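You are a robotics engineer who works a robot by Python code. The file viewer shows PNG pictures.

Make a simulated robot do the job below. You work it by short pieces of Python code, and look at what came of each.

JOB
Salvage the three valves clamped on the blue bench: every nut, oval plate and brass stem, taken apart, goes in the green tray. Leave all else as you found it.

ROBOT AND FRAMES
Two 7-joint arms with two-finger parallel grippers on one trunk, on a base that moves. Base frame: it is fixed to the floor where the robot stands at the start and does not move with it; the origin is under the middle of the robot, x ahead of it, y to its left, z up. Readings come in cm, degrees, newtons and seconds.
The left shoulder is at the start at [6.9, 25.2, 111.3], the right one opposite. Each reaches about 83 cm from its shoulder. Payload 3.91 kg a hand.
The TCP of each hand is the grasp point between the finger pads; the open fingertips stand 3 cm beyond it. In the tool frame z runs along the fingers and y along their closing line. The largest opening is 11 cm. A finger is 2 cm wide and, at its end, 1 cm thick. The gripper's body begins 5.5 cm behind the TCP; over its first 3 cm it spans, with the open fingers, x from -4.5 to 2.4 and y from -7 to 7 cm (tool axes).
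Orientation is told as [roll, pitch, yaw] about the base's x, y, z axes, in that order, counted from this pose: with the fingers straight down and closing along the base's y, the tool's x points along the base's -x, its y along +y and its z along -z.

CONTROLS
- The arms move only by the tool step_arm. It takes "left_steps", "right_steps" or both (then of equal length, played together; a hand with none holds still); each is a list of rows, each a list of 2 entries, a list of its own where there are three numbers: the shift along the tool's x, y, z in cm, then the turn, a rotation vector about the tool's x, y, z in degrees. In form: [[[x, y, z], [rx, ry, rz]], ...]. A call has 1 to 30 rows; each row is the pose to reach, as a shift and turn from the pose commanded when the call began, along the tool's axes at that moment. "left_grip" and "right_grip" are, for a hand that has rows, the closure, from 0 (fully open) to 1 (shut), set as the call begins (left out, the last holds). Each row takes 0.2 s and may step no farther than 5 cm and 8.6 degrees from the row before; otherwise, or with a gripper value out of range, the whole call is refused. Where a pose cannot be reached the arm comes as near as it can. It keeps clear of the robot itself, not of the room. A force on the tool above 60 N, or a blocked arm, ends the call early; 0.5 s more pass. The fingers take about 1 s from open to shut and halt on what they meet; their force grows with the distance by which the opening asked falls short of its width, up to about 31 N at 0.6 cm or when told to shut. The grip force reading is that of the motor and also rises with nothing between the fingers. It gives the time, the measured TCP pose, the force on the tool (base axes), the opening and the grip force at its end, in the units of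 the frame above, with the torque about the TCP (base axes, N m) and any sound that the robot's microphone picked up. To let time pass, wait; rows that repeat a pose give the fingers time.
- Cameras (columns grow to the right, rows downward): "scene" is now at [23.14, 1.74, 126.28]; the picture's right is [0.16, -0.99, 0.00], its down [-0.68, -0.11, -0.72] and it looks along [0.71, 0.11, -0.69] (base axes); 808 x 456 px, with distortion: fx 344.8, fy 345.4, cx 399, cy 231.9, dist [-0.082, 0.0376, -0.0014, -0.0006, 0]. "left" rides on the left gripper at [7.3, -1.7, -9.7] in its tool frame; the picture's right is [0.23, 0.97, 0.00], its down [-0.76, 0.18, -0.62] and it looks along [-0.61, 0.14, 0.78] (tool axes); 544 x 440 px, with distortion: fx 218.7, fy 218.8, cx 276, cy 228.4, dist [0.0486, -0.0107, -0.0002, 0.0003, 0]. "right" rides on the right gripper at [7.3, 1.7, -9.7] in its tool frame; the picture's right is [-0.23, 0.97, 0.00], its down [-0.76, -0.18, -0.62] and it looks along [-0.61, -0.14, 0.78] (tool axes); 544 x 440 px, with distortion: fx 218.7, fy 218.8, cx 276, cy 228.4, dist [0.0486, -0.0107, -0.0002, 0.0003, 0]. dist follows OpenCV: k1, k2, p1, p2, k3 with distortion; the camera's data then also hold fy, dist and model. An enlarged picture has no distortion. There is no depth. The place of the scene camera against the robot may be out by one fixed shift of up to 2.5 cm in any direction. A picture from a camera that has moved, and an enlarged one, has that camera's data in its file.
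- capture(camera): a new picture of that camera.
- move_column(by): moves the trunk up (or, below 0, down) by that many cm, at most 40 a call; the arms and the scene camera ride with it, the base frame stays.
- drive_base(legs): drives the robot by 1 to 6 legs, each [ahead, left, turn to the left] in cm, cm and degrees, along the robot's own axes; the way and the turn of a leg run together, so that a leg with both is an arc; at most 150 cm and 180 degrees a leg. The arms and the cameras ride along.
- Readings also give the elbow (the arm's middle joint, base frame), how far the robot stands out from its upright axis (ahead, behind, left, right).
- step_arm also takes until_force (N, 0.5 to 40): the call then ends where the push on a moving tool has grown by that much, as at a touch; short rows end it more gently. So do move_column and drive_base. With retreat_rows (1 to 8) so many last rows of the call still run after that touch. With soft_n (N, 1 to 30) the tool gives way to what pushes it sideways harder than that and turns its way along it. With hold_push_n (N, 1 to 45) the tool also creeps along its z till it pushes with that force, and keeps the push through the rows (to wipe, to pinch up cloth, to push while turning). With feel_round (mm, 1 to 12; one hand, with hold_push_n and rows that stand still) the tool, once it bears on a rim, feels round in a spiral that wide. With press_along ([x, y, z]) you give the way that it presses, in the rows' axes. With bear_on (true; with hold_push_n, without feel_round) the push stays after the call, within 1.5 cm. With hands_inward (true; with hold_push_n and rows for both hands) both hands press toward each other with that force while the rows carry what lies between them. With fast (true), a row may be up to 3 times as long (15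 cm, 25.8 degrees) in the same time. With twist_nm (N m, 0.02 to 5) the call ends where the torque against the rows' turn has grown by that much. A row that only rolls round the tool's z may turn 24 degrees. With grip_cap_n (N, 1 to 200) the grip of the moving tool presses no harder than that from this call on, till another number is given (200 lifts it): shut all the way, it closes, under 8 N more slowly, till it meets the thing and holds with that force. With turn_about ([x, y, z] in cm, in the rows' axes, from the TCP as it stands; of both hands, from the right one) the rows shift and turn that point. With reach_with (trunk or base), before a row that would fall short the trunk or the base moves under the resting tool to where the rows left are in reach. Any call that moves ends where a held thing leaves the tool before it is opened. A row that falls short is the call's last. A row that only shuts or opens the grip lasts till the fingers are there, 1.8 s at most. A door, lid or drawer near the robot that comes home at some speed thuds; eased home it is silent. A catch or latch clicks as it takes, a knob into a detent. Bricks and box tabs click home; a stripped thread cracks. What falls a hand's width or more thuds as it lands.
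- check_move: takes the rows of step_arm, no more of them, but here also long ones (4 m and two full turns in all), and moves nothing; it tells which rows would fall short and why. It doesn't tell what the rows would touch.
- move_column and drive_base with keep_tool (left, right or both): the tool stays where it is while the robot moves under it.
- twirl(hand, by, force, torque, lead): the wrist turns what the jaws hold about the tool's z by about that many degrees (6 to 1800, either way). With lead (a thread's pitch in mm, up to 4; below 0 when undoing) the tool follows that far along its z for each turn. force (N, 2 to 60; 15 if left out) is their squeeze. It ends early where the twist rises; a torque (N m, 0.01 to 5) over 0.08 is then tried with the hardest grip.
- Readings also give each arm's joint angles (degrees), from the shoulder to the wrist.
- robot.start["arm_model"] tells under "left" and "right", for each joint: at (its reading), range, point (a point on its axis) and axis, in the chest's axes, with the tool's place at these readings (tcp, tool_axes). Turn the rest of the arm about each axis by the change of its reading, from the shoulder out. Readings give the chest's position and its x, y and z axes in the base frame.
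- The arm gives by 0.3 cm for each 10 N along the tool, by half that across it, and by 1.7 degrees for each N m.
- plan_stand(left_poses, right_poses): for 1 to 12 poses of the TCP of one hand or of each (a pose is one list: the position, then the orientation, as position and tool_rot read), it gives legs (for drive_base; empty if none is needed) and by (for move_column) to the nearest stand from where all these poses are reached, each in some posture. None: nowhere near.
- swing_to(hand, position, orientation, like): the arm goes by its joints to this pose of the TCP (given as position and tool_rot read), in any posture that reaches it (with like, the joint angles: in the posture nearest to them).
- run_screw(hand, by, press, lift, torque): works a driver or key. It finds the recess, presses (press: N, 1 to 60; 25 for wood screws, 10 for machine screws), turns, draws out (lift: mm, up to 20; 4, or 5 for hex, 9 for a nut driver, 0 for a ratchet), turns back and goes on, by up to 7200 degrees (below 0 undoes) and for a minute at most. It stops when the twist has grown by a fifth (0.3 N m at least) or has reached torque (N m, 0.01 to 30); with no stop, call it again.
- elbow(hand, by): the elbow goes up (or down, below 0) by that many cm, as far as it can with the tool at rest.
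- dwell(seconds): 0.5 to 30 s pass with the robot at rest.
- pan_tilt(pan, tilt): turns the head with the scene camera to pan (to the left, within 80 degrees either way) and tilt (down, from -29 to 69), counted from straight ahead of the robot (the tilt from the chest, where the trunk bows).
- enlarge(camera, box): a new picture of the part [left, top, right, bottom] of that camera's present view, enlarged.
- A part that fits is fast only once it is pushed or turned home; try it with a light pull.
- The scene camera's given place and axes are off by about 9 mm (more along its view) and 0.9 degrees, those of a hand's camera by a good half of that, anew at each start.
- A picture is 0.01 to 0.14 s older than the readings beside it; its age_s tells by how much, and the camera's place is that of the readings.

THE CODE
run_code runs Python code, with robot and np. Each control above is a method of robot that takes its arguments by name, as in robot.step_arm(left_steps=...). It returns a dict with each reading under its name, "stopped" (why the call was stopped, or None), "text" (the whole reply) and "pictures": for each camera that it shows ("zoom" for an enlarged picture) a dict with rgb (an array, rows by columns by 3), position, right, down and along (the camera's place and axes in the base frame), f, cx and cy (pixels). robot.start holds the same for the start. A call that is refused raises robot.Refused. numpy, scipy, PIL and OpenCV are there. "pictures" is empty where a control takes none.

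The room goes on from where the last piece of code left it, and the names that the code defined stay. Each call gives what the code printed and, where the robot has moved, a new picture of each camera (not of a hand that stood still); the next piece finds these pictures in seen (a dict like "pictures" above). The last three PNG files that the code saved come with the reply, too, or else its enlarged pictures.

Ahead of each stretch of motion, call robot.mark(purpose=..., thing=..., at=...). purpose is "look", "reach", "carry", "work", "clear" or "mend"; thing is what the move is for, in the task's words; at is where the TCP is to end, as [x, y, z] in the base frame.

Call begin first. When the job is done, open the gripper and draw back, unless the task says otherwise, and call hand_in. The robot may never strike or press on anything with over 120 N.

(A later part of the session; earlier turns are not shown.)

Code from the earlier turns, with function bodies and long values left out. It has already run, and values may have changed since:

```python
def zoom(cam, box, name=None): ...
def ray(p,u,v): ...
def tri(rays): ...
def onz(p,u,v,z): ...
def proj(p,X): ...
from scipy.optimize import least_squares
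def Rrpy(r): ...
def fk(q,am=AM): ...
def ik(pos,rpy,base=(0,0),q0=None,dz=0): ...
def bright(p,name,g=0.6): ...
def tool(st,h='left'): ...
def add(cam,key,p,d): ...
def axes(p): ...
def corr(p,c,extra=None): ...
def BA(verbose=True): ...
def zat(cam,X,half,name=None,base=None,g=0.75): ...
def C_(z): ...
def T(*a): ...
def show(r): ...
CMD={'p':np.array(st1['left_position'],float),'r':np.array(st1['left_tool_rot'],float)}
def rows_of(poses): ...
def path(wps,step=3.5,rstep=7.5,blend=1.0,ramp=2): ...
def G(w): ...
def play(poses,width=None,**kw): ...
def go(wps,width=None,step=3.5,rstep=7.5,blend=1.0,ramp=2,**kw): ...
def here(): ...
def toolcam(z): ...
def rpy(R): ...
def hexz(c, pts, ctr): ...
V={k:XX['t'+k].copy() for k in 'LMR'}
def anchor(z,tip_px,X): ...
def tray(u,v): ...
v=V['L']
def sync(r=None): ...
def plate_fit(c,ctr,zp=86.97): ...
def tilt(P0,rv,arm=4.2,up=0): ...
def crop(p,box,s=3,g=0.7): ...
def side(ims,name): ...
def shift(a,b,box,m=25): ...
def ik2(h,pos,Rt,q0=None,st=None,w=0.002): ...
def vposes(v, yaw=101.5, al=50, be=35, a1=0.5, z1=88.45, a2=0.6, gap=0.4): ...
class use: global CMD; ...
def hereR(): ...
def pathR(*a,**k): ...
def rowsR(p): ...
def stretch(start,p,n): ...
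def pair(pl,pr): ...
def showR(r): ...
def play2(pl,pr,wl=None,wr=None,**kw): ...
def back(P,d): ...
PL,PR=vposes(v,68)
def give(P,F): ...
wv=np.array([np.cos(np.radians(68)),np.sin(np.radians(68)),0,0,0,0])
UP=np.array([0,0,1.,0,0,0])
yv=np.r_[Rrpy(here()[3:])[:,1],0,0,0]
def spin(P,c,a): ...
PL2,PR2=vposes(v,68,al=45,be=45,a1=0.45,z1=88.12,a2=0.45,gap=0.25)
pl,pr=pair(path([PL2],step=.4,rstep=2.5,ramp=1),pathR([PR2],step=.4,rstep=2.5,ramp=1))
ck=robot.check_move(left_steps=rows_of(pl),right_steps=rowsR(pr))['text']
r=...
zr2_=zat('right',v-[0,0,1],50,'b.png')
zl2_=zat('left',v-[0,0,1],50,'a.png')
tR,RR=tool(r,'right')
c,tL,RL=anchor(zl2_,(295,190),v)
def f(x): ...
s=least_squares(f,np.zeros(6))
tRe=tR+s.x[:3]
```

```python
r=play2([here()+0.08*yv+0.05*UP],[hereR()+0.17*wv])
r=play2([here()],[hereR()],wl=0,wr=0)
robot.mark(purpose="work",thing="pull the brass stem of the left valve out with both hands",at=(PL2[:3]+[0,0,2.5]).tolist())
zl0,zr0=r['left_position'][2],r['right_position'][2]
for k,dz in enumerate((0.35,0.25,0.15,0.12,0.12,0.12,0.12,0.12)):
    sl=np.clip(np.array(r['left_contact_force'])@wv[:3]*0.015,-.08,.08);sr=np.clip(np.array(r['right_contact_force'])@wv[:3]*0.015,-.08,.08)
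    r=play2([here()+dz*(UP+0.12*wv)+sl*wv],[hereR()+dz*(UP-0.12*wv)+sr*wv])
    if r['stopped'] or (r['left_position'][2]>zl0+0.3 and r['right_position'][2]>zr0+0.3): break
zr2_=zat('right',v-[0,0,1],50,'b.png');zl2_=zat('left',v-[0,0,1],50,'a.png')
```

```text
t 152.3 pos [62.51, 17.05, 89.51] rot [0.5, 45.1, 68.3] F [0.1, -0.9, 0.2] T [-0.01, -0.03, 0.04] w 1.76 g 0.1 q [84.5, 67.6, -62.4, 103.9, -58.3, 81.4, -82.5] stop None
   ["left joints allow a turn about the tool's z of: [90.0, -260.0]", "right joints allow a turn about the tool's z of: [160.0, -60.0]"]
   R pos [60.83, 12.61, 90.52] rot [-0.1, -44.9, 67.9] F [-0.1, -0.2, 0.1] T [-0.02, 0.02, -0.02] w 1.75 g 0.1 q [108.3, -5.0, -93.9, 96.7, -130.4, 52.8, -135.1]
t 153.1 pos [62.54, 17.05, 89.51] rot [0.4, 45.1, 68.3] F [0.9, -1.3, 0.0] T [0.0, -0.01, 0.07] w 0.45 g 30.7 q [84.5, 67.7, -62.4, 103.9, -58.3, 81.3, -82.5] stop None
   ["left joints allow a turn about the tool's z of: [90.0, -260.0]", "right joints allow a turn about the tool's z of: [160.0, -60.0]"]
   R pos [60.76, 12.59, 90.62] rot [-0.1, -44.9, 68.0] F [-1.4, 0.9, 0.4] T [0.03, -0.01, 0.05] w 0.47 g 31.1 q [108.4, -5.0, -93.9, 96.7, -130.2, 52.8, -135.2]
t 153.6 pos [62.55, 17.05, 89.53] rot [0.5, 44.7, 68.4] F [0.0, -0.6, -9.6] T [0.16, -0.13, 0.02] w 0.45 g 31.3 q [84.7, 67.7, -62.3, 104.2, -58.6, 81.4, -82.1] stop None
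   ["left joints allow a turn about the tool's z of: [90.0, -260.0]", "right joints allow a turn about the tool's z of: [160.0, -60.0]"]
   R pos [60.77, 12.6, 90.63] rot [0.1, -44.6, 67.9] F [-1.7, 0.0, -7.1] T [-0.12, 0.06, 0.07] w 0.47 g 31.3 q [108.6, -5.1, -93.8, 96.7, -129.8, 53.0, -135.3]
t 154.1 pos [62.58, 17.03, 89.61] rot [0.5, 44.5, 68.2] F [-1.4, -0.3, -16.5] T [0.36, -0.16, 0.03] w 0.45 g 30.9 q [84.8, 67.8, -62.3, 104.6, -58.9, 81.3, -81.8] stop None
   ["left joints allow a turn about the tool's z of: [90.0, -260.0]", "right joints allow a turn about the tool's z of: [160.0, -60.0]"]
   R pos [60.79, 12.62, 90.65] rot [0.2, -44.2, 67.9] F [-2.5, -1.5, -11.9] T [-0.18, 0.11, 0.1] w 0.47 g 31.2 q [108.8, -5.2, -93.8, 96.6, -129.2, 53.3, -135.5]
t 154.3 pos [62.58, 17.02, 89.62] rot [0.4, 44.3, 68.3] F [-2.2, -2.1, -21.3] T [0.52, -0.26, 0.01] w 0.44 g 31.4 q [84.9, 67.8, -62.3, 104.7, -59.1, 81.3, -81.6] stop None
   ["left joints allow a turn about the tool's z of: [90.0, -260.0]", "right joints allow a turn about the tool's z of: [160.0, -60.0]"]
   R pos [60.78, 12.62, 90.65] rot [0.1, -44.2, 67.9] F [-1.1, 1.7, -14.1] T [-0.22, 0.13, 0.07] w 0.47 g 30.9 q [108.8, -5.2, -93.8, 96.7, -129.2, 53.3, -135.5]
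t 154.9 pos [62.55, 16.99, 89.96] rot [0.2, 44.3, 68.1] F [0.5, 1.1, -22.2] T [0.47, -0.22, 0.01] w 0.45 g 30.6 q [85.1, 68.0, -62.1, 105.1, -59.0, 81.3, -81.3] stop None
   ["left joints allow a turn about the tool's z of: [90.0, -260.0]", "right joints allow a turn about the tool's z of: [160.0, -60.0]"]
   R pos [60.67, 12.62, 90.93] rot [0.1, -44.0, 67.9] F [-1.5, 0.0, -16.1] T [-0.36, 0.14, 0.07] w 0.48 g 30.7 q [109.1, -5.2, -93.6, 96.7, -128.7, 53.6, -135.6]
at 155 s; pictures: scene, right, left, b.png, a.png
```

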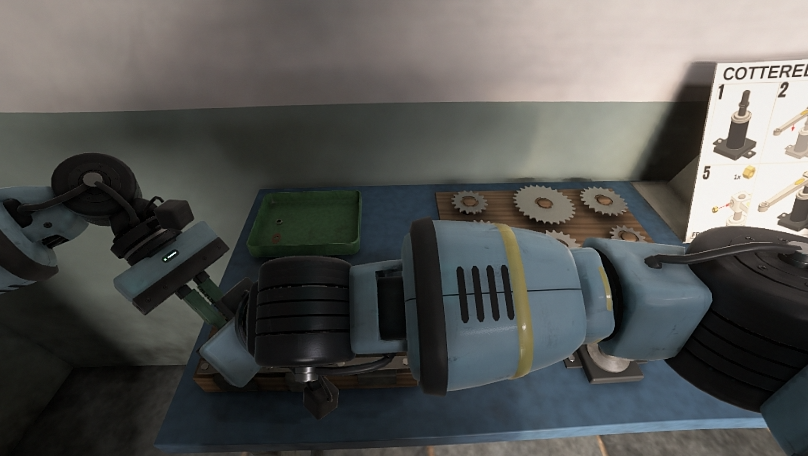

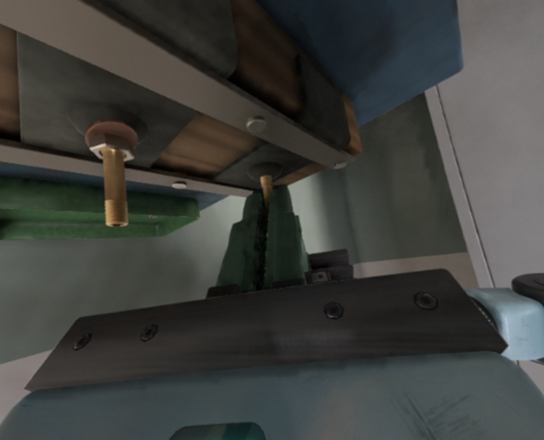

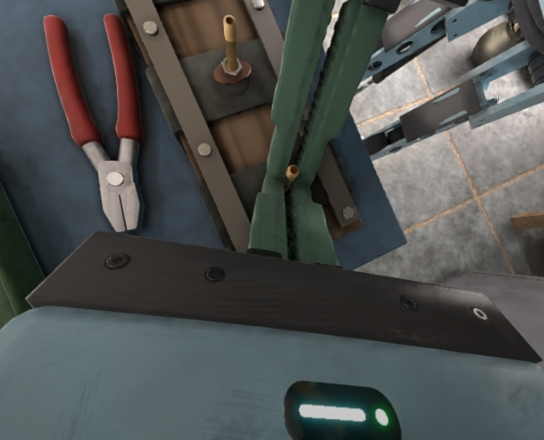

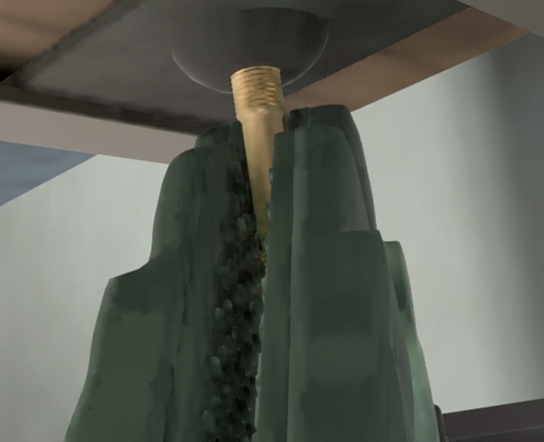

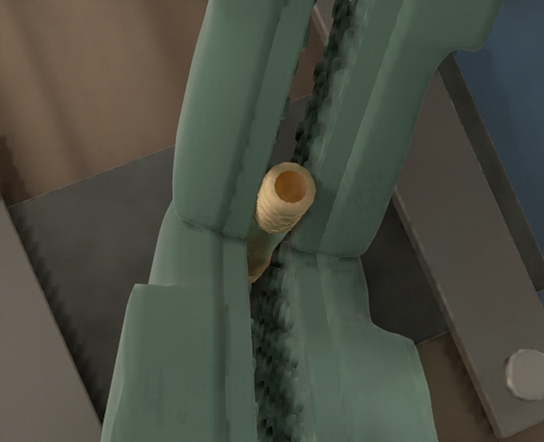

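```python
for k in range(3):
    sl=np.clip(np.array(r['left_contact_force'])@wv[:3]*0.015,-.08,.08);sr=np.clip(np.array(r['right_contact_force'])@wv[:3]*0.015,-.08,.08)
    r=play2([here()+0.08*(UP+0.1*wv)+sl*wv],[hereR()+0.2*(UP-0.1*wv)+sr*wv])
    if r['stopped'] or r['left_contact_force'][2]+r['right_contact_force'][2]>-15: break
zr2_=zat('right',v-[0,0,1],50,'b.png');zl2_=zat('left',v-[0,0,1],50,'a.png')
```

```text
t 155.4 pos [62.54, 16.96, 90.08] rot [0.3, 44.4, 68.1] F [-1.8, 0.6, -19.9] T [0.45, -0.17, -0.05] w 0.44 g 31.0 q [85.1, 67.8, -62.0, 104.8, -58.8, 81.6, -81.4] stop None
   ["left joints allow a turn about the tool's z of: [90.0, -260.0]", "right joints allow a turn about the tool's z of: [160.0, -60.0]"]
   R pos [60.65, 12.58, 91.18] rot [0.1, -44.0, 67.9] F [-1.5, -0.6, -16.9] T [-0.31, 0.14, 0.07] w 0.48 g 31.2 q [109.3, -5.2, -93.4, 96.8, -128.6, 53.7, -135.6]
t 155.8 pos [62.54, 16.96, 90.13] rot [0.3, 44.3, 68.2] F [-2.4, 0.6, -19.6] T [0.44, -0.13, -0.04] w 0.44 g 30.9 q [85.2, 67.8, -62.0, 104.8, -58.8, 81.7, -81.4] stop None
   ["left joints allow a turn about the tool's z of: [90.0, -260.0]", "right joints allow a turn about the tool's z of: [160.0, -60.0]"]
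   R pos [60.85, 12.62, 91.5] rot [-0.1, -44.0, 67.8] F [-0.7, -0.2, -15.7] T [-0.35, 0.1, 0.05] w 0.48 g 30.8 q [109.5, -5.2, -93.2, 97.0, -128.6, 53.9, -135.4]
t 156.5 pos [62.58, 17.0, 90.24] rot [0.3, 44.3, 68.2] F [-2.4, 0.9, -19.0] T [0.43, -0.17, -0.06] w 0.45 g 30.5 q [85.3, 67.9, -61.9, 104.9, -58.6, 81.9, -81.2] stop None
   ["left joints allow a turn about the tool's z of: [90.0, -260.0]", "right joints allow a turn about the tool's z of: [160.0, -60.0]"]
   R pos [60.79, 12.69, 91.68] rot [-0.1, -44.0, 67.8] F [1.0, -0.4, -14.8] T [-0.34, 0.1, 0.02] w 0.47 g 30.6 q [109.8, -5.2, -93.0, 97.1, -128.4, 54.1, -135.4]
at 156 s; pictures: scene, right, left, b.png, a.png
```

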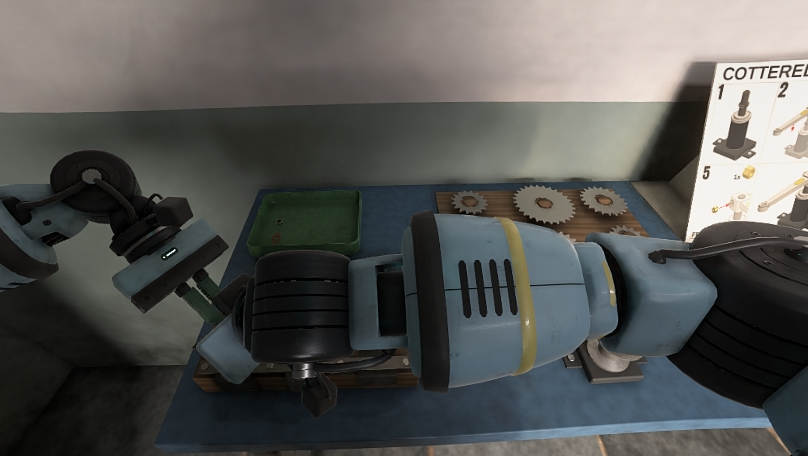

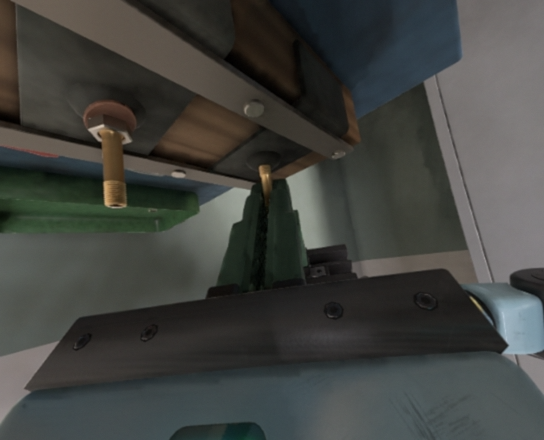

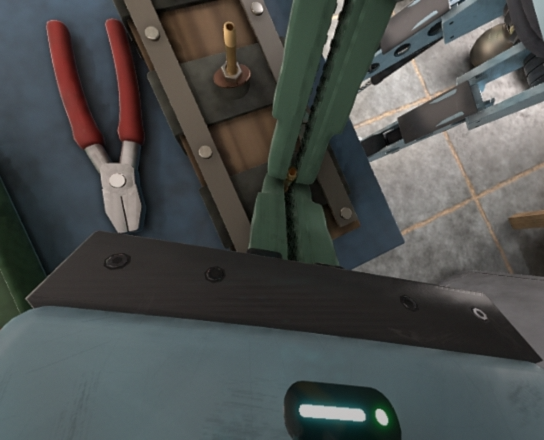

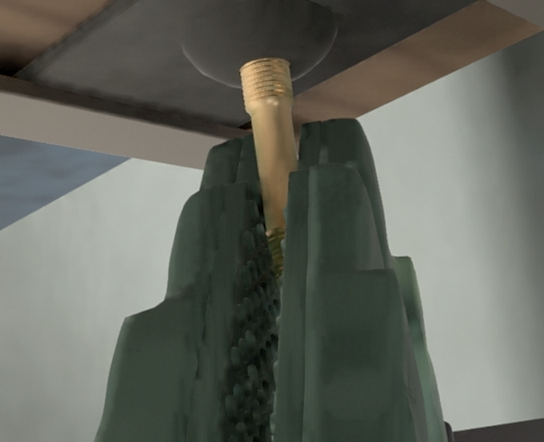

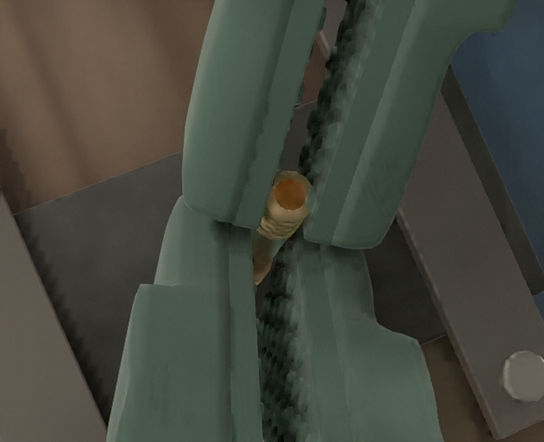

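```python
r=robot.dwell(seconds=8);show(r);showR(r);print(r.get('left_mean force'),r.get('right_mean force'))
zr3_=zat('right',v-[0,0,2.6],22,'b.png')
```

```text
t 164.5 pos [62.58, 17.01, 90.29] rot [0.3, 44.6, 68.1] F [-2.5, 1.2, -17.3] T [0.36, -0.15, -0.02] w 0.44 g 31.1 q [85.3, 67.9, -61.8, 104.9, -58.5, 81.9, -81.2] stop None
   R pos [60.78, 12.69, 91.7] rot [-0.1, -44.2, 67.8] F [2.3, -0.1, -13.7] T [-0.3, 0.05, -0.02] w 0.47 g 30.8 q [109.7, -5.2, -93.0, 97.2, -128.5, 54.1, -135.3]
[-3.25, 1.0, -17.59] [2.04, -0.33, -13.84]
at 164 s; pictures: scene, b.png
```

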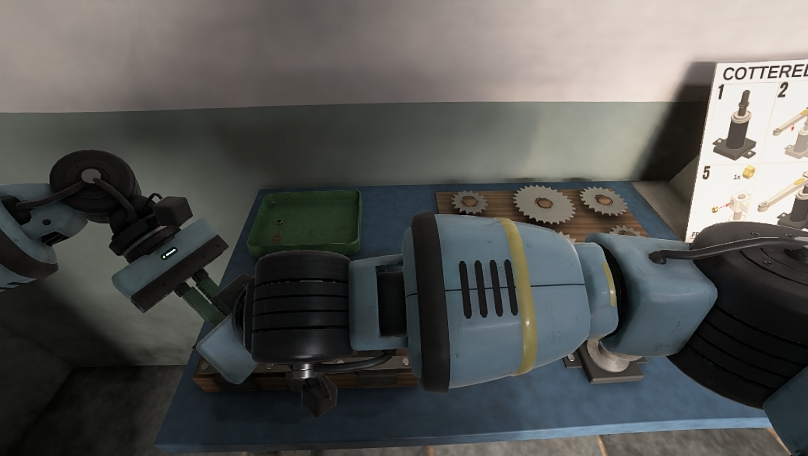

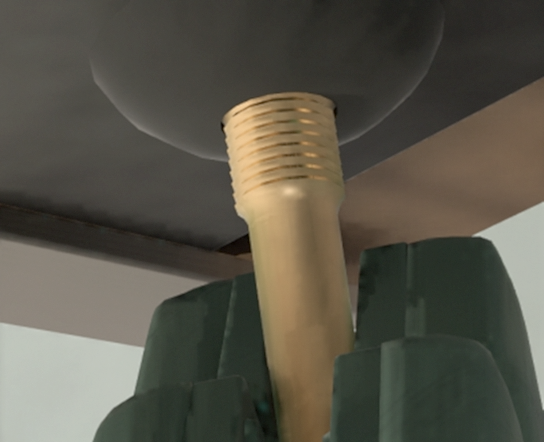

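```python
robot.mark(purpose="work",thing="lever the brass stem of the left valve out of the rubber",at=(PL2[:3]+[0,0,2.5]).tolist())
L1,R1=here(),hereR();free=False
for s in (0.5,0.9,1.2,1.5):
    r=play2([L1+s*yv],[R1+s*yv])
    Ft=np.array(r['left_contact_force'])+r['right_contact_force'];print('   total',Ft,Ft@yv[:3])
    if r['stopped'] or Ft[2]>-12: free=True;break
    if abs(Ft@yv[:3])>38: break
zr4_=zat('right',v-[0,0,2.6],22,'b.png');zl2_=zat('left',v-[0,0,1],50,'a.png')
```

```text
t 164.9 pos [62.48, 16.98, 90.32] rot [-0.4, 44.6, 68.0] F [4.0, -3.7, -16.9] T [0.29, -0.26, 0.15] w 0.44 g 30.4 q [84.8, 68.7, -61.6, 105.6, -58.3, 80.9, -81.5] stop None
   ["left joints allow a turn about the tool's z of: [90.0, -260.0]", "right joints allow a turn about the tool's z of: [160.0, -60.0]"]
   R pos [60.73, 12.73, 91.68] rot [-0.3, -44.2, 67.8] F [4.4, -1.3, -13.6] T [-0.31, -0.04, -0.05] w 0.47 g 31.2 q [109.8, -5.5, -93.0, 97.3, -129.0, 54.6, -134.6]
   total [  8.4  -5.  -30.5] -9.661377345440574
t 165.5 pos [62.4, 17.06, 90.42] rot [-0.8, 44.5, 68.2] F [11.5, -5.6, -17.4] T [0.31, -0.33, 0.35] w 0.44 g 30.9 q [84.5, 69.4, -61.4, 106.3, -58.3, 80.2, -81.4] stop None
   ["left joints allow a turn about the tool's z of: [90.0, -260.0]", "right joints allow a turn about the tool's z of: [160.0, -60.0]"]
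   R pos [60.62, 12.64, 91.69] rot [-0.7, -44.3, 67.8] F [7.7, -1.6, -11.6] T [-0.35, -0.16, -0.15] w 0.48 g 31.2 q [109.8, -5.8, -93.1, 97.6, -129.8, 55.2, -133.8]
   total [ 19.2  -7.2 -29. ] -20.499097480276884
t 165.9 pos [62.35, 17.09, 90.42] rot [-1.3, 44.6, 68.3] F [15.7, -8.8, -14.8] T [0.18, -0.48, 0.44] w 0.44 g 31.2 q [84.2, 69.8, -61.3, 106.6, -58.1, 79.7, -81.7] stop None
   ["left joints allow a turn about the tool's z of: [90.0, -260.0]", "right joints allow a turn about the tool's z of: [150.0, -60.0]"]
   R pos [60.57, 12.67, 91.69] rot [-0.8, -44.3, 67.6] F [11.4, -3.6, -10.6] T [-0.35, -0.2, -0.24] w 0.5 g 31.1 q [109.8, -6.0, -93.1, 97.7, -130.2, 55.5, -133.4]
   total [ 27.1 -12.4 -25.4] -29.77180421711725
t 166.4 pos [62.34, 17.25, 90.63] rot [-2.0, 44.7, 68.1] F [21.0, -9.4, -10.5] T [0.09, -0.49, 0.6] w 0.48 g 30.6 q [84.0, 70.5, -61.0, 107.2, -57.8, 79.1, -81.8] stop None
   ["left joints allow a turn about the tool's z of: [90.0, -260.0]", "right joints allow a turn about the tool's z of: [150.0, -60.0]"]
   R pos [60.47, 12.88, 91.77] rot [-1.1, -44.5, 67.5] F [14.4, -3.3, -11.5] T [-0.31, -0.3, -0.3] w 0.5 g 30.9 q [109.7, -6.1, -93.2, 98.0, -130.9, 55.9, -132.6]
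   total [ 35.4 -12.7 -22. ] -37.579812188046354
at 166 s; pictures: scene, right, b.png, a.png
```

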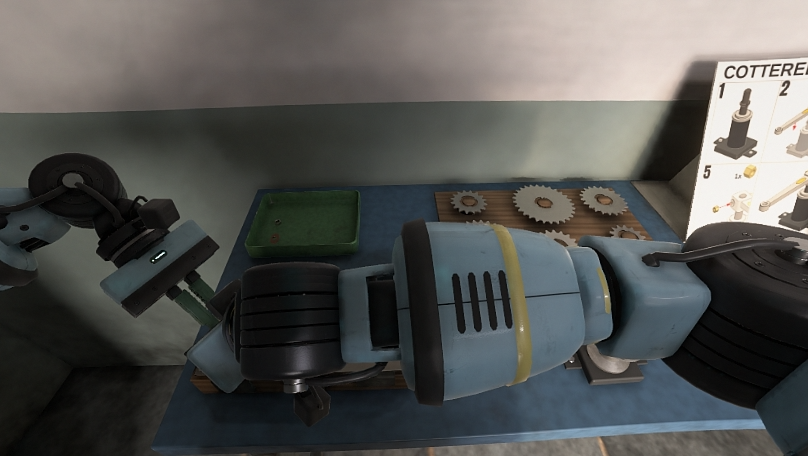

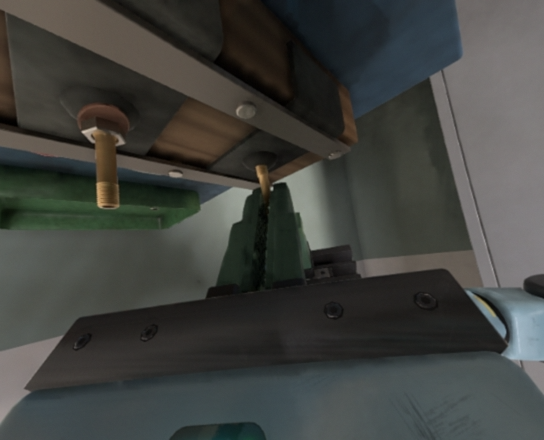

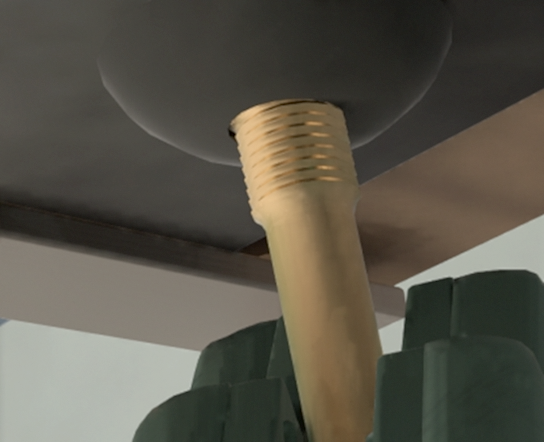

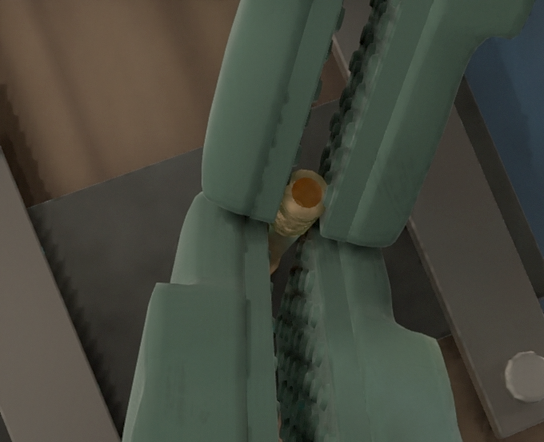

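```python
robot.mark(purpose="mend",thing="grip the brass stem of the left valve low again with both hands",at=PL2[:3].tolist())
r=play2([L1+0.7*yv-0.2*UP,L1-0.4*UP],[R1+0.7*yv-0.25*UP,R1-0.55*UP])
LG=PL2+0.08*yv+0.05*UP;RG=PR2+0.17*wv+0.05*UP
pl,pr=pair([here()]+path([LG],step=.4,ramp=1),[hereR()]+pathR([RG],step=.4,ramp=1))
r=play2(pl,pr,wl=1.6,wr=1.6)
zr5_=zat('right',v-[0,0,2.0],30,'a.png')
r=play2([here()],[hereR()],wl=0,wr=0)
robot.mark(purpose="work",thing="rock and pull the brass stem of the left valve with both hands",at=(PL2[:3]+[0,0,2.5]).tolist())
seq=[-1.1,-1.6,-1.1,0,1.1,1.6,1.1,0]*3+[0]
ups=np.interp(range(len(seq)),[0,2,len(seq)-1],[0.25,0.5,1.2])
r=play2([LG+s*yv+u*(UP+0.08*wv) for s,u in zip(seq,ups)],[RG+s*yv+1.1*u*(UP-0.08*wv) for s,u in zip(seq,ups)])
zr6_=zat('right',v-[0,0,2.0],30,'b.png')
```

```text
t 167.2 pos [62.59, 17.15, 90.69] rot [-0.4, 45.1, 67.9] F [-0.4, 2.9, -0.9] T [0.11, 0.0, 0.04] w 0.45 g 30.8 q [84.8, 68.1, -61.1, 104.5, -57.9, 81.8, -81.8] stop None
   ["left joints allow a turn about the tool's z of: [90.0, -260.0]", "right joints allow a turn about the tool's z of: [160.0, -60.0]"]
   R pos [60.73, 12.59, 91.62] rot [-0.3, -45.1, 68.1] F [2.7, -1.5, -1.2] T [-0.08, -0.06, -0.03] w 0.45 g 31.5 q [109.5, -4.9, -93.2, 97.4, -129.5, 53.5, -134.9]
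t 168.8 pos [62.47, 16.99, 89.57] rot [0.2, 45.0, 68.4] F [0.2, -0.5, 0.3] T [0.0, -0.01, -0.02] w 1.57 g 0.0 q [83.9, 67.8, -61.7, 104.3, -58.6, 81.1, -82.3] stop None
   ["left joints allow a turn about the tool's z of: [90.0, -260.0]", "right joints allow a turn about the tool's z of: [160.0, -60.0]"]
   R pos [60.71, 12.73, 90.5] rot [-0.2, -45.1, 68.2] F [0.2, 0.3, 0.3] T [0.04, 0.02, -0.01] w 1.55 g 0.1 q [108.4, -5.0, -94.1, 96.8, -130.8, 52.7, -134.7]
t 169.4 pos [62.52, 16.98, 89.58] rot [0.0, 44.9, 68.4] F [1.2, -0.9, 0.2] T [0.01, -0.09, 0.07] w 0.49 g 31.3 q [83.9, 67.8, -61.6, 104.3, -58.7, 81.0, -82.3] stop None
   ["left joints allow a turn about the tool's z of: [90.0, -260.0]", "right joints allow a turn about the tool's z of: [160.0, -60.0]"]
   R pos [60.81, 12.62, 90.6] rot [-0.1, -45.1, 68.1] F [0.9, 0.5, 0.3] T [-0.05, 0.04, 0.04] w 0.48 g 31.1 q [108.4, -5.0, -94.0, 96.8, -130.6, 52.7, -134.7]
t 174.5 pos [62.5, 17.02, 89.89] rot [0.4, 44.1, 68.8] F [3.8, -6.5, -21.3] T [0.34, -0.29, 0.19] w 0.45 g 31.6 q [83.8, 67.7, -60.9, 105.0, -59.5, 81.5, -80.9] stop None
   ["left joints allow a turn about the tool's z of: [90.0, -260.0]", "right joints allow a turn about the tool's z of: [160.0, -60.0]"]
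   R pos [60.77, 12.79, 91.57] rot [-0.2, -44.3, 68.1] F [0.8, 0.4, -15.1] T [-0.37, 0.07, -0.05] w 0.48 g 30.8 q [110.0, -5.3, -93.7, 96.9, -128.7, 53.4, -134.9]
at 175 s; pictures: scene, right, left, a.png, b.png
```

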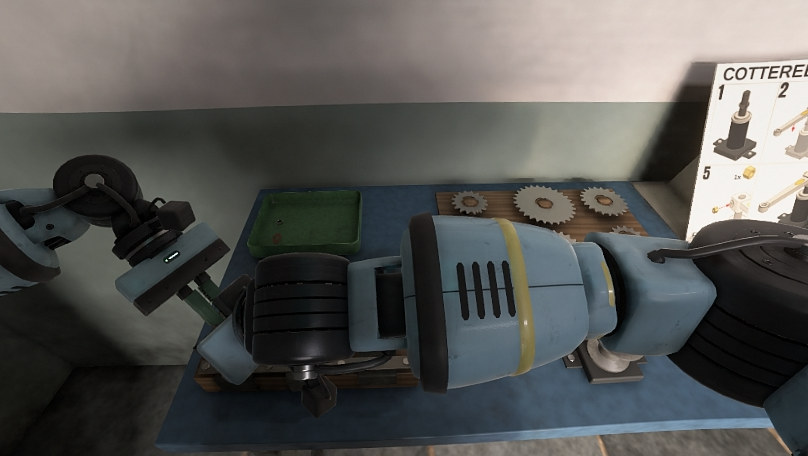

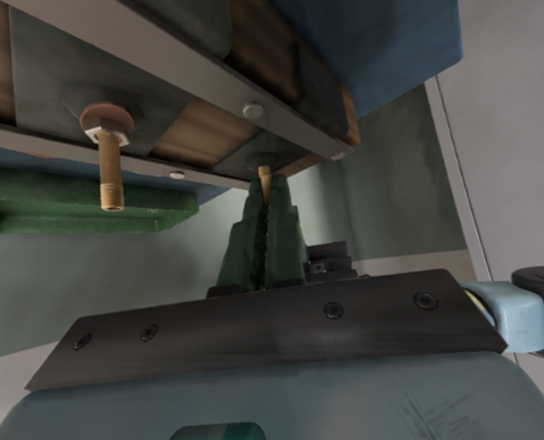

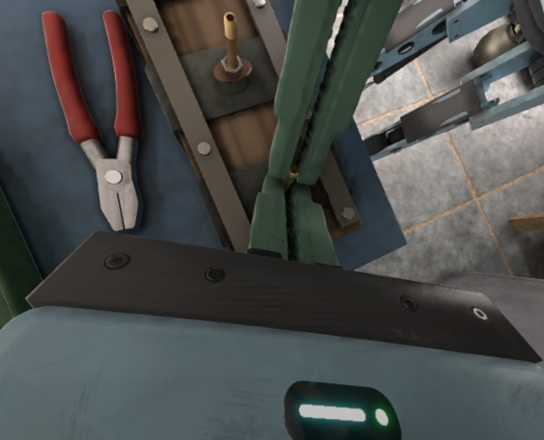

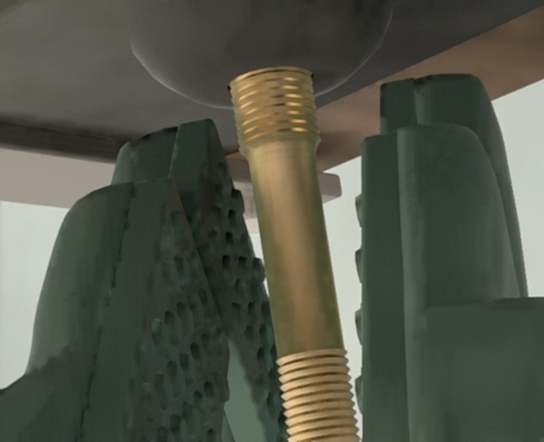

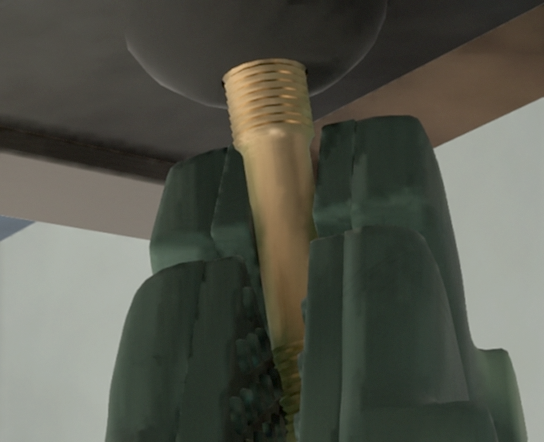

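```python
robot.mark(purpose="work",thing="tug the brass stem of the left valve out with both hands",at=(here()[:3]+[0,0,7]).tolist())
r=play2([here()+7*UP],[hereR()+7.2*UP],fast=True)
zr6_=zat('right',v-[0,0,0],60,'b.png');zl2_=zat('left',v+[0,0,2],70,'a.png')
```

```text
t 175.3 pos [62.65, 17.24, 97.48] rot [0.3, 44.9, 68.4] F [0.9, 0.9, 0.3] T [-0.01, 0.01, -0.04] w 0.01 g 21.6 q [92.6, 68.9, -59.4, 106.2, -53.4, 87.5, -75.1] stop stopped in row 1 (left hand): the held thing left the tool; the commanded pose is now the measured one
   ["left joints allow a turn about the tool's z of: [100.0, -250.0]", "right joints allow a turn about the tool's z of: [170.0, -50.0]", 'stopped in row 1 (left hand): the held thing left the tool; the commanded pose is now the measured one']
   R pos [60.64, 12.67, 99.31] rot [-0.1, -45.2, 68.0] F [0.1, 0.0, 0.1] T [0.03, -0.02, 0.05] w 0.0 g 20.9 q [116.3, -5.1, -86.4, 98.6, -120.7, 58.3, -137.0]
at 175 s; pictures: scene, right, left, b.png, a.png
```

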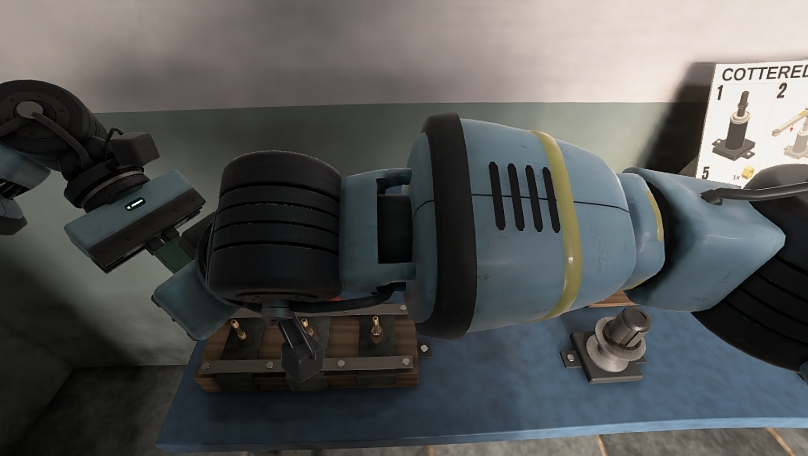

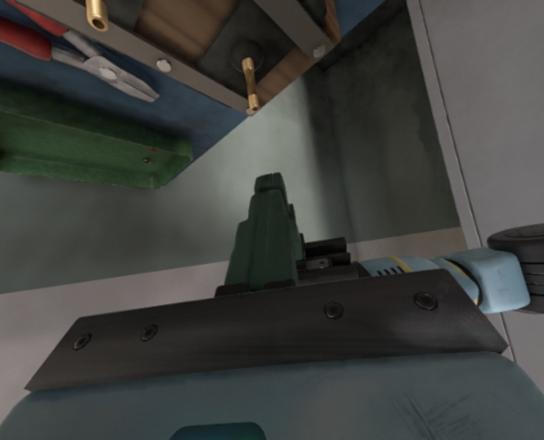

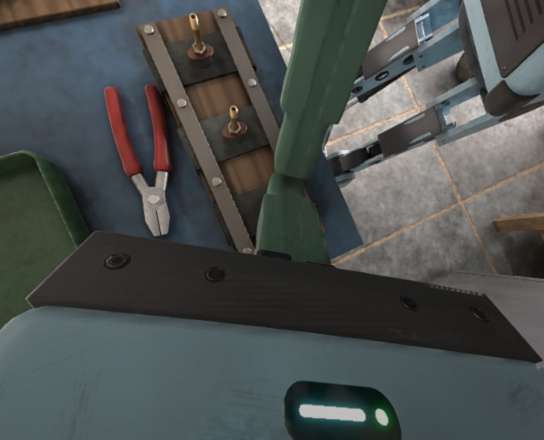

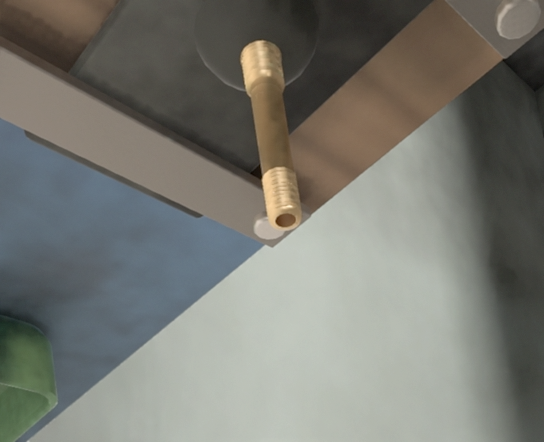

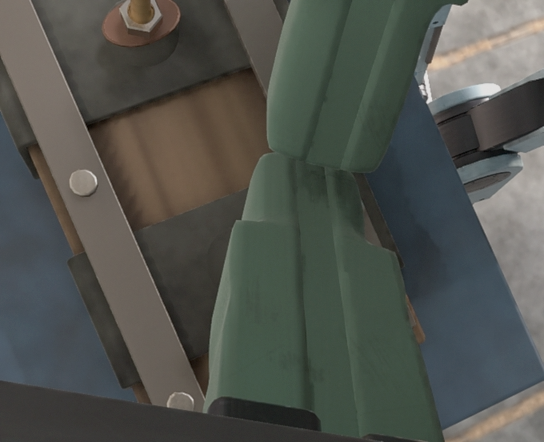

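```python
v=V['M']
robot.mark(purpose="reach",thing="nut of the middle valve",at=[v[0],v[1],90.1])
PARK=np.array([56,-20,103,0,-25,50.])
prr=pathR([back(hereR(),5),PARK],blend=2.5,step=4.2)
pll=path([[63,16,99.5,0,32,61],[v[0],v[1]+.3,97,0,2,43],[v[0],v[1],94,0,0,41.5]],blend=2.5,step=2.2,rstep=6)
pll=[here()]+pll
n=max(len(pll),len(prr));pll+= [pll[-1]]*(n-len(pll));prr+=[prr[-1]]*(n-len(prr))
ck=robot.check_move(left_steps=rows_of(pll),right_steps=rowsR(prr))['text'];print(ck,n)
if 'every row' in ck: r=play2(pll,prr,wl=2.0,wr=2.0)
z=zat('left',v-[0,0,1.5],45,'a.png');print(toolcam(z)[0],rpy(toolcam(z)[1]),proj(C_(z),v))
```

```text
every row is in reach 13
t 178.2 pos [63.27, 6.2, 93.97] rot [0.2, -0.2, 41.4] F [-0.3, -0.6, 0.7] T [0.01, 0.0, 0.0] w 1.99 g 0.1 q [109.5, 43.5, -77.1, 120.5, -92.3, 99.4, -62.5] stop None
   ["left joints allow a turn about the tool's z of: [110.0, -230.0]", "right joints allow a turn about the tool's z of: [300.0, -40.0]"]
   R pos [56.1, -20.16, 102.84] rot [-0.2, -25.2, 50.1] F [0.8, 0.1, 1.1] T [0.0, -0.01, -0.03] w 2.02 g 0.1 q [125.1, 42.7, -76.9, 140.9, -92.4, 80.8, -130.0]
[63.24  6.24 94.07] [ 0.34 -0.15 41.39] [274.95 266.93]
at 178 s; pictures: scene, right, left, a.png
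```

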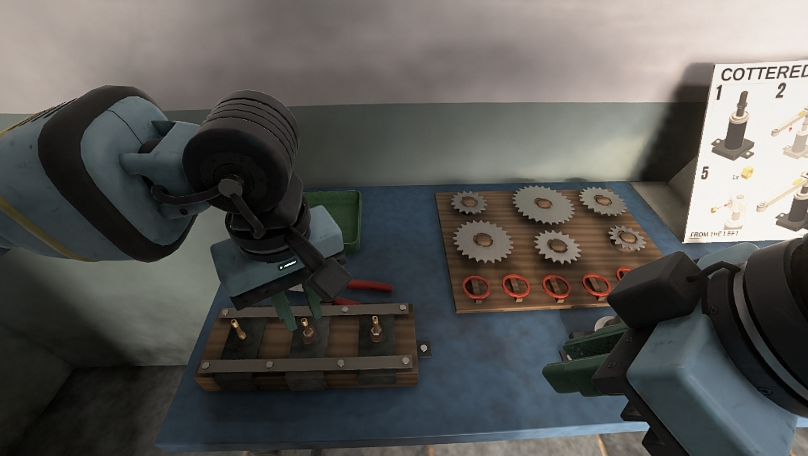

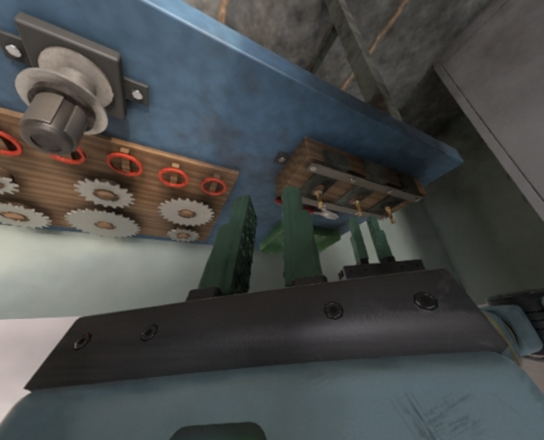

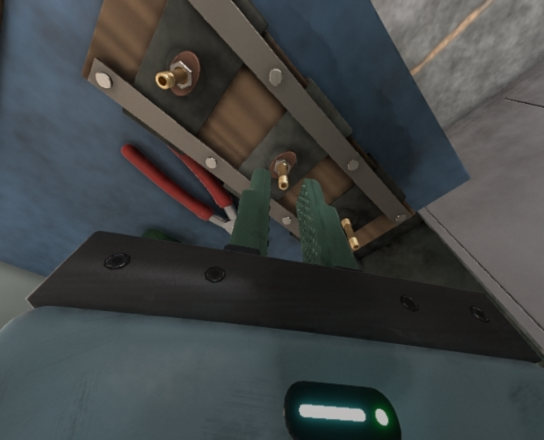

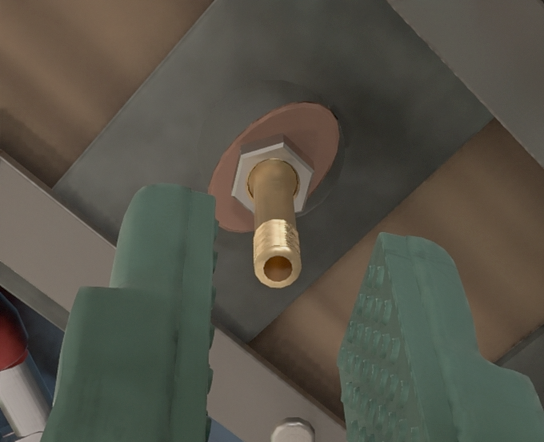

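```python
c,t,R=anchor(z,(278,268),v);print('tcp',t)
CMD['p']=np.r_[t[:2],94.02];CMD['r']=np.array([0.2,-0.15,41.4])
r=go([[v[0],v[1],92,0,0,41.5],[v[0],v[1],90.14,0,0,41.5]],step=1.2,ramp=1)
z=zat('left',v-[0,0,2.5],40,'b.png');print(toolcam(z)[0],proj(C_(z),v))
robot.mark(purpose="work",thing="unscrew the nut of the middle valve",at=[v[0],v[1],90.6])
r=show(robot.twirl(hand='left',by=-1800,force=15,torque=0.6,lead=-0.6));sync(r)
z=zat('left',v-[0,0,2.5],40,'a.png');print(toolcam(z)[0],proj(C_(z),v))
```

```text
tcp [63.27  6.2  94.07]
t 179.6 pos [63.34, 6.38, 90.03] rot [-0.3, 0.1, 41.4] F [-1.1, -0.8, -0.2] T [0.03, 0.06, 0.02] w 1.99 g 0.0 q [105.2, 44.3, -79.3, 120.2, -97.6, 95.6, -63.9] stop None
   ["left joints allow a turn about the tool's z of: [110.0, -240.0]"]
[63.41  6.4  90.05] [278.67 349.31]
t 240.3 pos [63.38, 6.43, 90.54] rot [0.7, 0.5, -97.7] F [-0.4, -0.4, -0.5] T [-0.02, -0.01, -0.02] w 1.98 g 0.1 q [83.8, 36.8, -53.1, 120.7, -108.8, 115.1, 152.9] stop None
   ['fingers rolled: -1660.0', 'strokes: 10']
[63.45  6.43 90.51] [281.57 341.73]
at 240 s; pictures: scene, left, b.png, a.png
```

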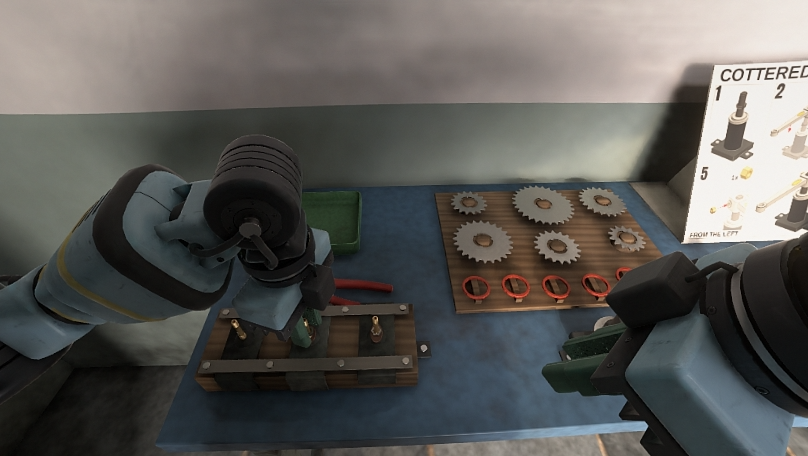

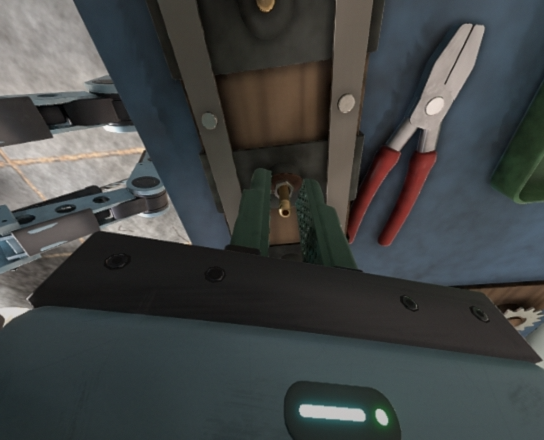

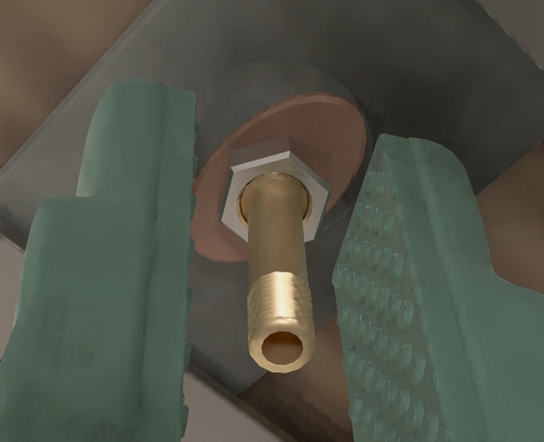

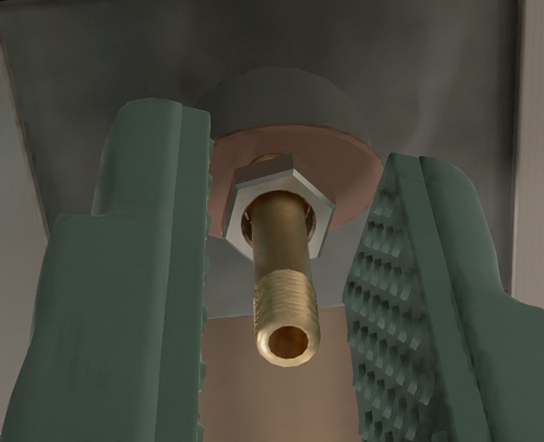

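```python
r=show(robot.elbow(hand='left',by=8))
r=show(robot.twirl(hand='left',by=-900,force=15,torque=0.6,lead=-0.6));sync(r)
z=zat('left',v-[0,0,2.5],40,'a.png');print(toolcam(z)[0],rpy(toolcam(z)[1]),proj(C_(z),v))
```

```text
t 241.6 pos [63.36, 6.43, 90.5] rot [0.7, 0.4, -97.7] F [0.7, 0.1, 1.1] T [-0.02, 0.02, -0.02] w 1.98 g 0.0 q [101.9, 43.6, -75.2, 120.7, -99.4, 99.0, 157.2] stop None
t 252.4 pos [63.19, 6.24, 91.05] rot [0.9, 0.4, -97.4] F [-0.1, 0.3, -0.2] T [-0.02, 0.0, 0.02] w 1.14 g 13.0 q [97.8, 42.1, -69.3, 120.8, -100.9, 103.4, 157.3] stop it has come off its thread and is still held
   ['fingers rolled: -180.0', 'strokes: 2', 'stopped: it has come off its thread and is still held']
[63.38  6.14 90.96] [  0.96   0.52 -97.3 ] [282.97 333.29]
at 252 s; pictures: scene, left, a.png
```

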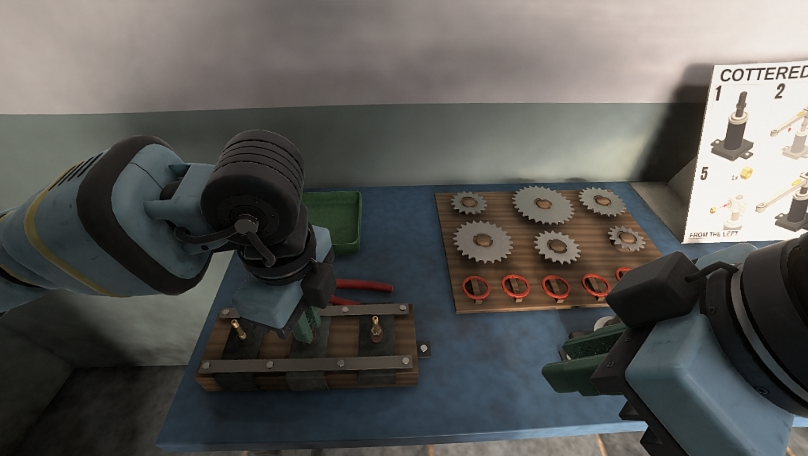

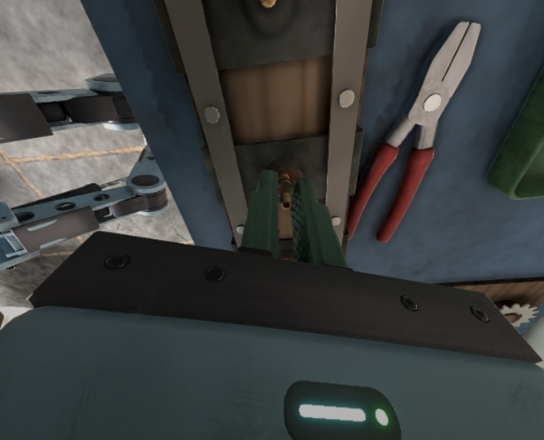

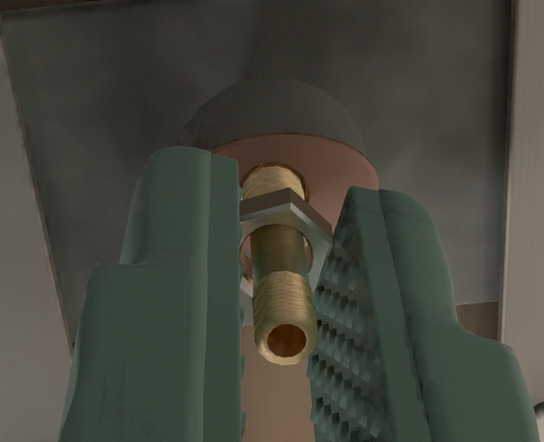

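```python
def nut_to_tray(v,name,d,lift=3.1):
    robot.mark(purpose="carry",thing=f"nut of the {name} valve to the green tray",at=[d[0],d[1],85.75])
    r=go([here()+lift*UP],step=0.6,ramp=1,until_force=5)
    if r['stopped'] or r['left_width']<1.0: return r
    y0=here()[5];y1=max(y0-80,101.5)
    r=go([[v[0]+.8,v[1]+.3,96,0,0,y0-3],[d[0]-1,d[1]-.3,92.5,0,0,y1+8],[d[0],d[1],85.75,0,0,y1]],blend=3,ramp=3,rstep=8.2)
    if r['stopped']: return r
    robot.mark(purpose="clear",thing="nut in the green tray",at=[d[0],d[1],91])
    r=play([here()],width=2.2)
    robot.mark(purpose="reach",thing=f"oval plate of the {name} valve",at=[v[0],v[1],89.65])
    r=go([[d[0],d[1],87.2,0,0,y1]],ramp=0)
    r=go([[d[0]-1,d[1]-.3,92,0,0,y1-(y1-101.5)*.12],[v[0]+2,v[1]+.7,96.5,0,0,101.5+(y1-101.5)*.07],[v[0],v[1],94,0,0,101.5]],width=3.5,blend=3,rstep=8.2)
    return r
r=nut_to_tray(v,'middle',tray(1.2,1.8))
z=zat('left',v-[0,0,1.5],50,'a.png');print(toolcam(z)[0],rpy(toolcam(z)[1]),proj(C_(z),v),plate_fit(C_(z),v,86.95))
```

```text
t 254.3 pos [63.31, 6.33, 94.15] rot [0.8, 0.6, -97.3] F [0.9, 0.7, 0.4] T [0.04, 0.04, -0.04] w 1.12 g 31.3 q [104.4, 42.5, -71.2, 120.7, -95.2, 103.4, 158.6] stop None
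   ["left joints allow a turn about the tool's z of: [330.0, -10.0]"]
t 257.6 pos [87.98, 17.97, 85.72] rot [-0.1, -0.1, -177.4] F [-0.3, 0.4, -0.8] T [-0.02, -0.03, -0.02] w 1.12 g 31.2 q [107.8, 24.2, -79.3, 43.7, -101.1, 87.5, 21.6] stop None
   ["left joints allow a turn about the tool's z of: [190.0, -150.0]"]
t 258.1 pos [87.96, 17.98, 85.71] rot [0.0, 0.0, -177.4] F [-0.3, 0.4, 0.3] T [0.0, 0.03, -0.04] w 2.21 g 0.0 q [107.8, 24.3, -79.3, 43.8, -101.1, 87.5, 21.6] stop None
   ["left joints allow a turn about the tool's z of: [190.0, -150.0]"]
t 258.7 pos [88.03, 17.71, 87.34] rot [-0.1, 0.0, -177.4] F [-0.2, -1.0, 0.0] T [-0.04, -0.01, 0.0] w 2.21 g 0.0 q [109.0, 24.6, -79.1, 44.8, -100.9, 89.0, 22.2] stop None
   ["left joints allow a turn about the tool's z of: [190.0, -150.0]"]
t 261.7 pos [63.51, 6.56, 93.99] rot [-0.1, 0.1, 101.5] F [0.3, 0.5, -0.9] T [0.02, 0.0, 0.01] w 3.5 g 0.0 q [109.9, 44.1, -77.9, 120.0, -92.3, 98.3, -3.3] stop None
   ["left joints allow a turn about the tool's z of: [160.0, -170.0]"]
[63.61  6.49 93.97] [  0.01   0.1  101.49] [275.62 261.26] (array([63.45,  6.38]), 1.5786192321777344, 2.6482989501953127, 10.921424865722656)
at 262 s; pictures: scene, left, a.png
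```

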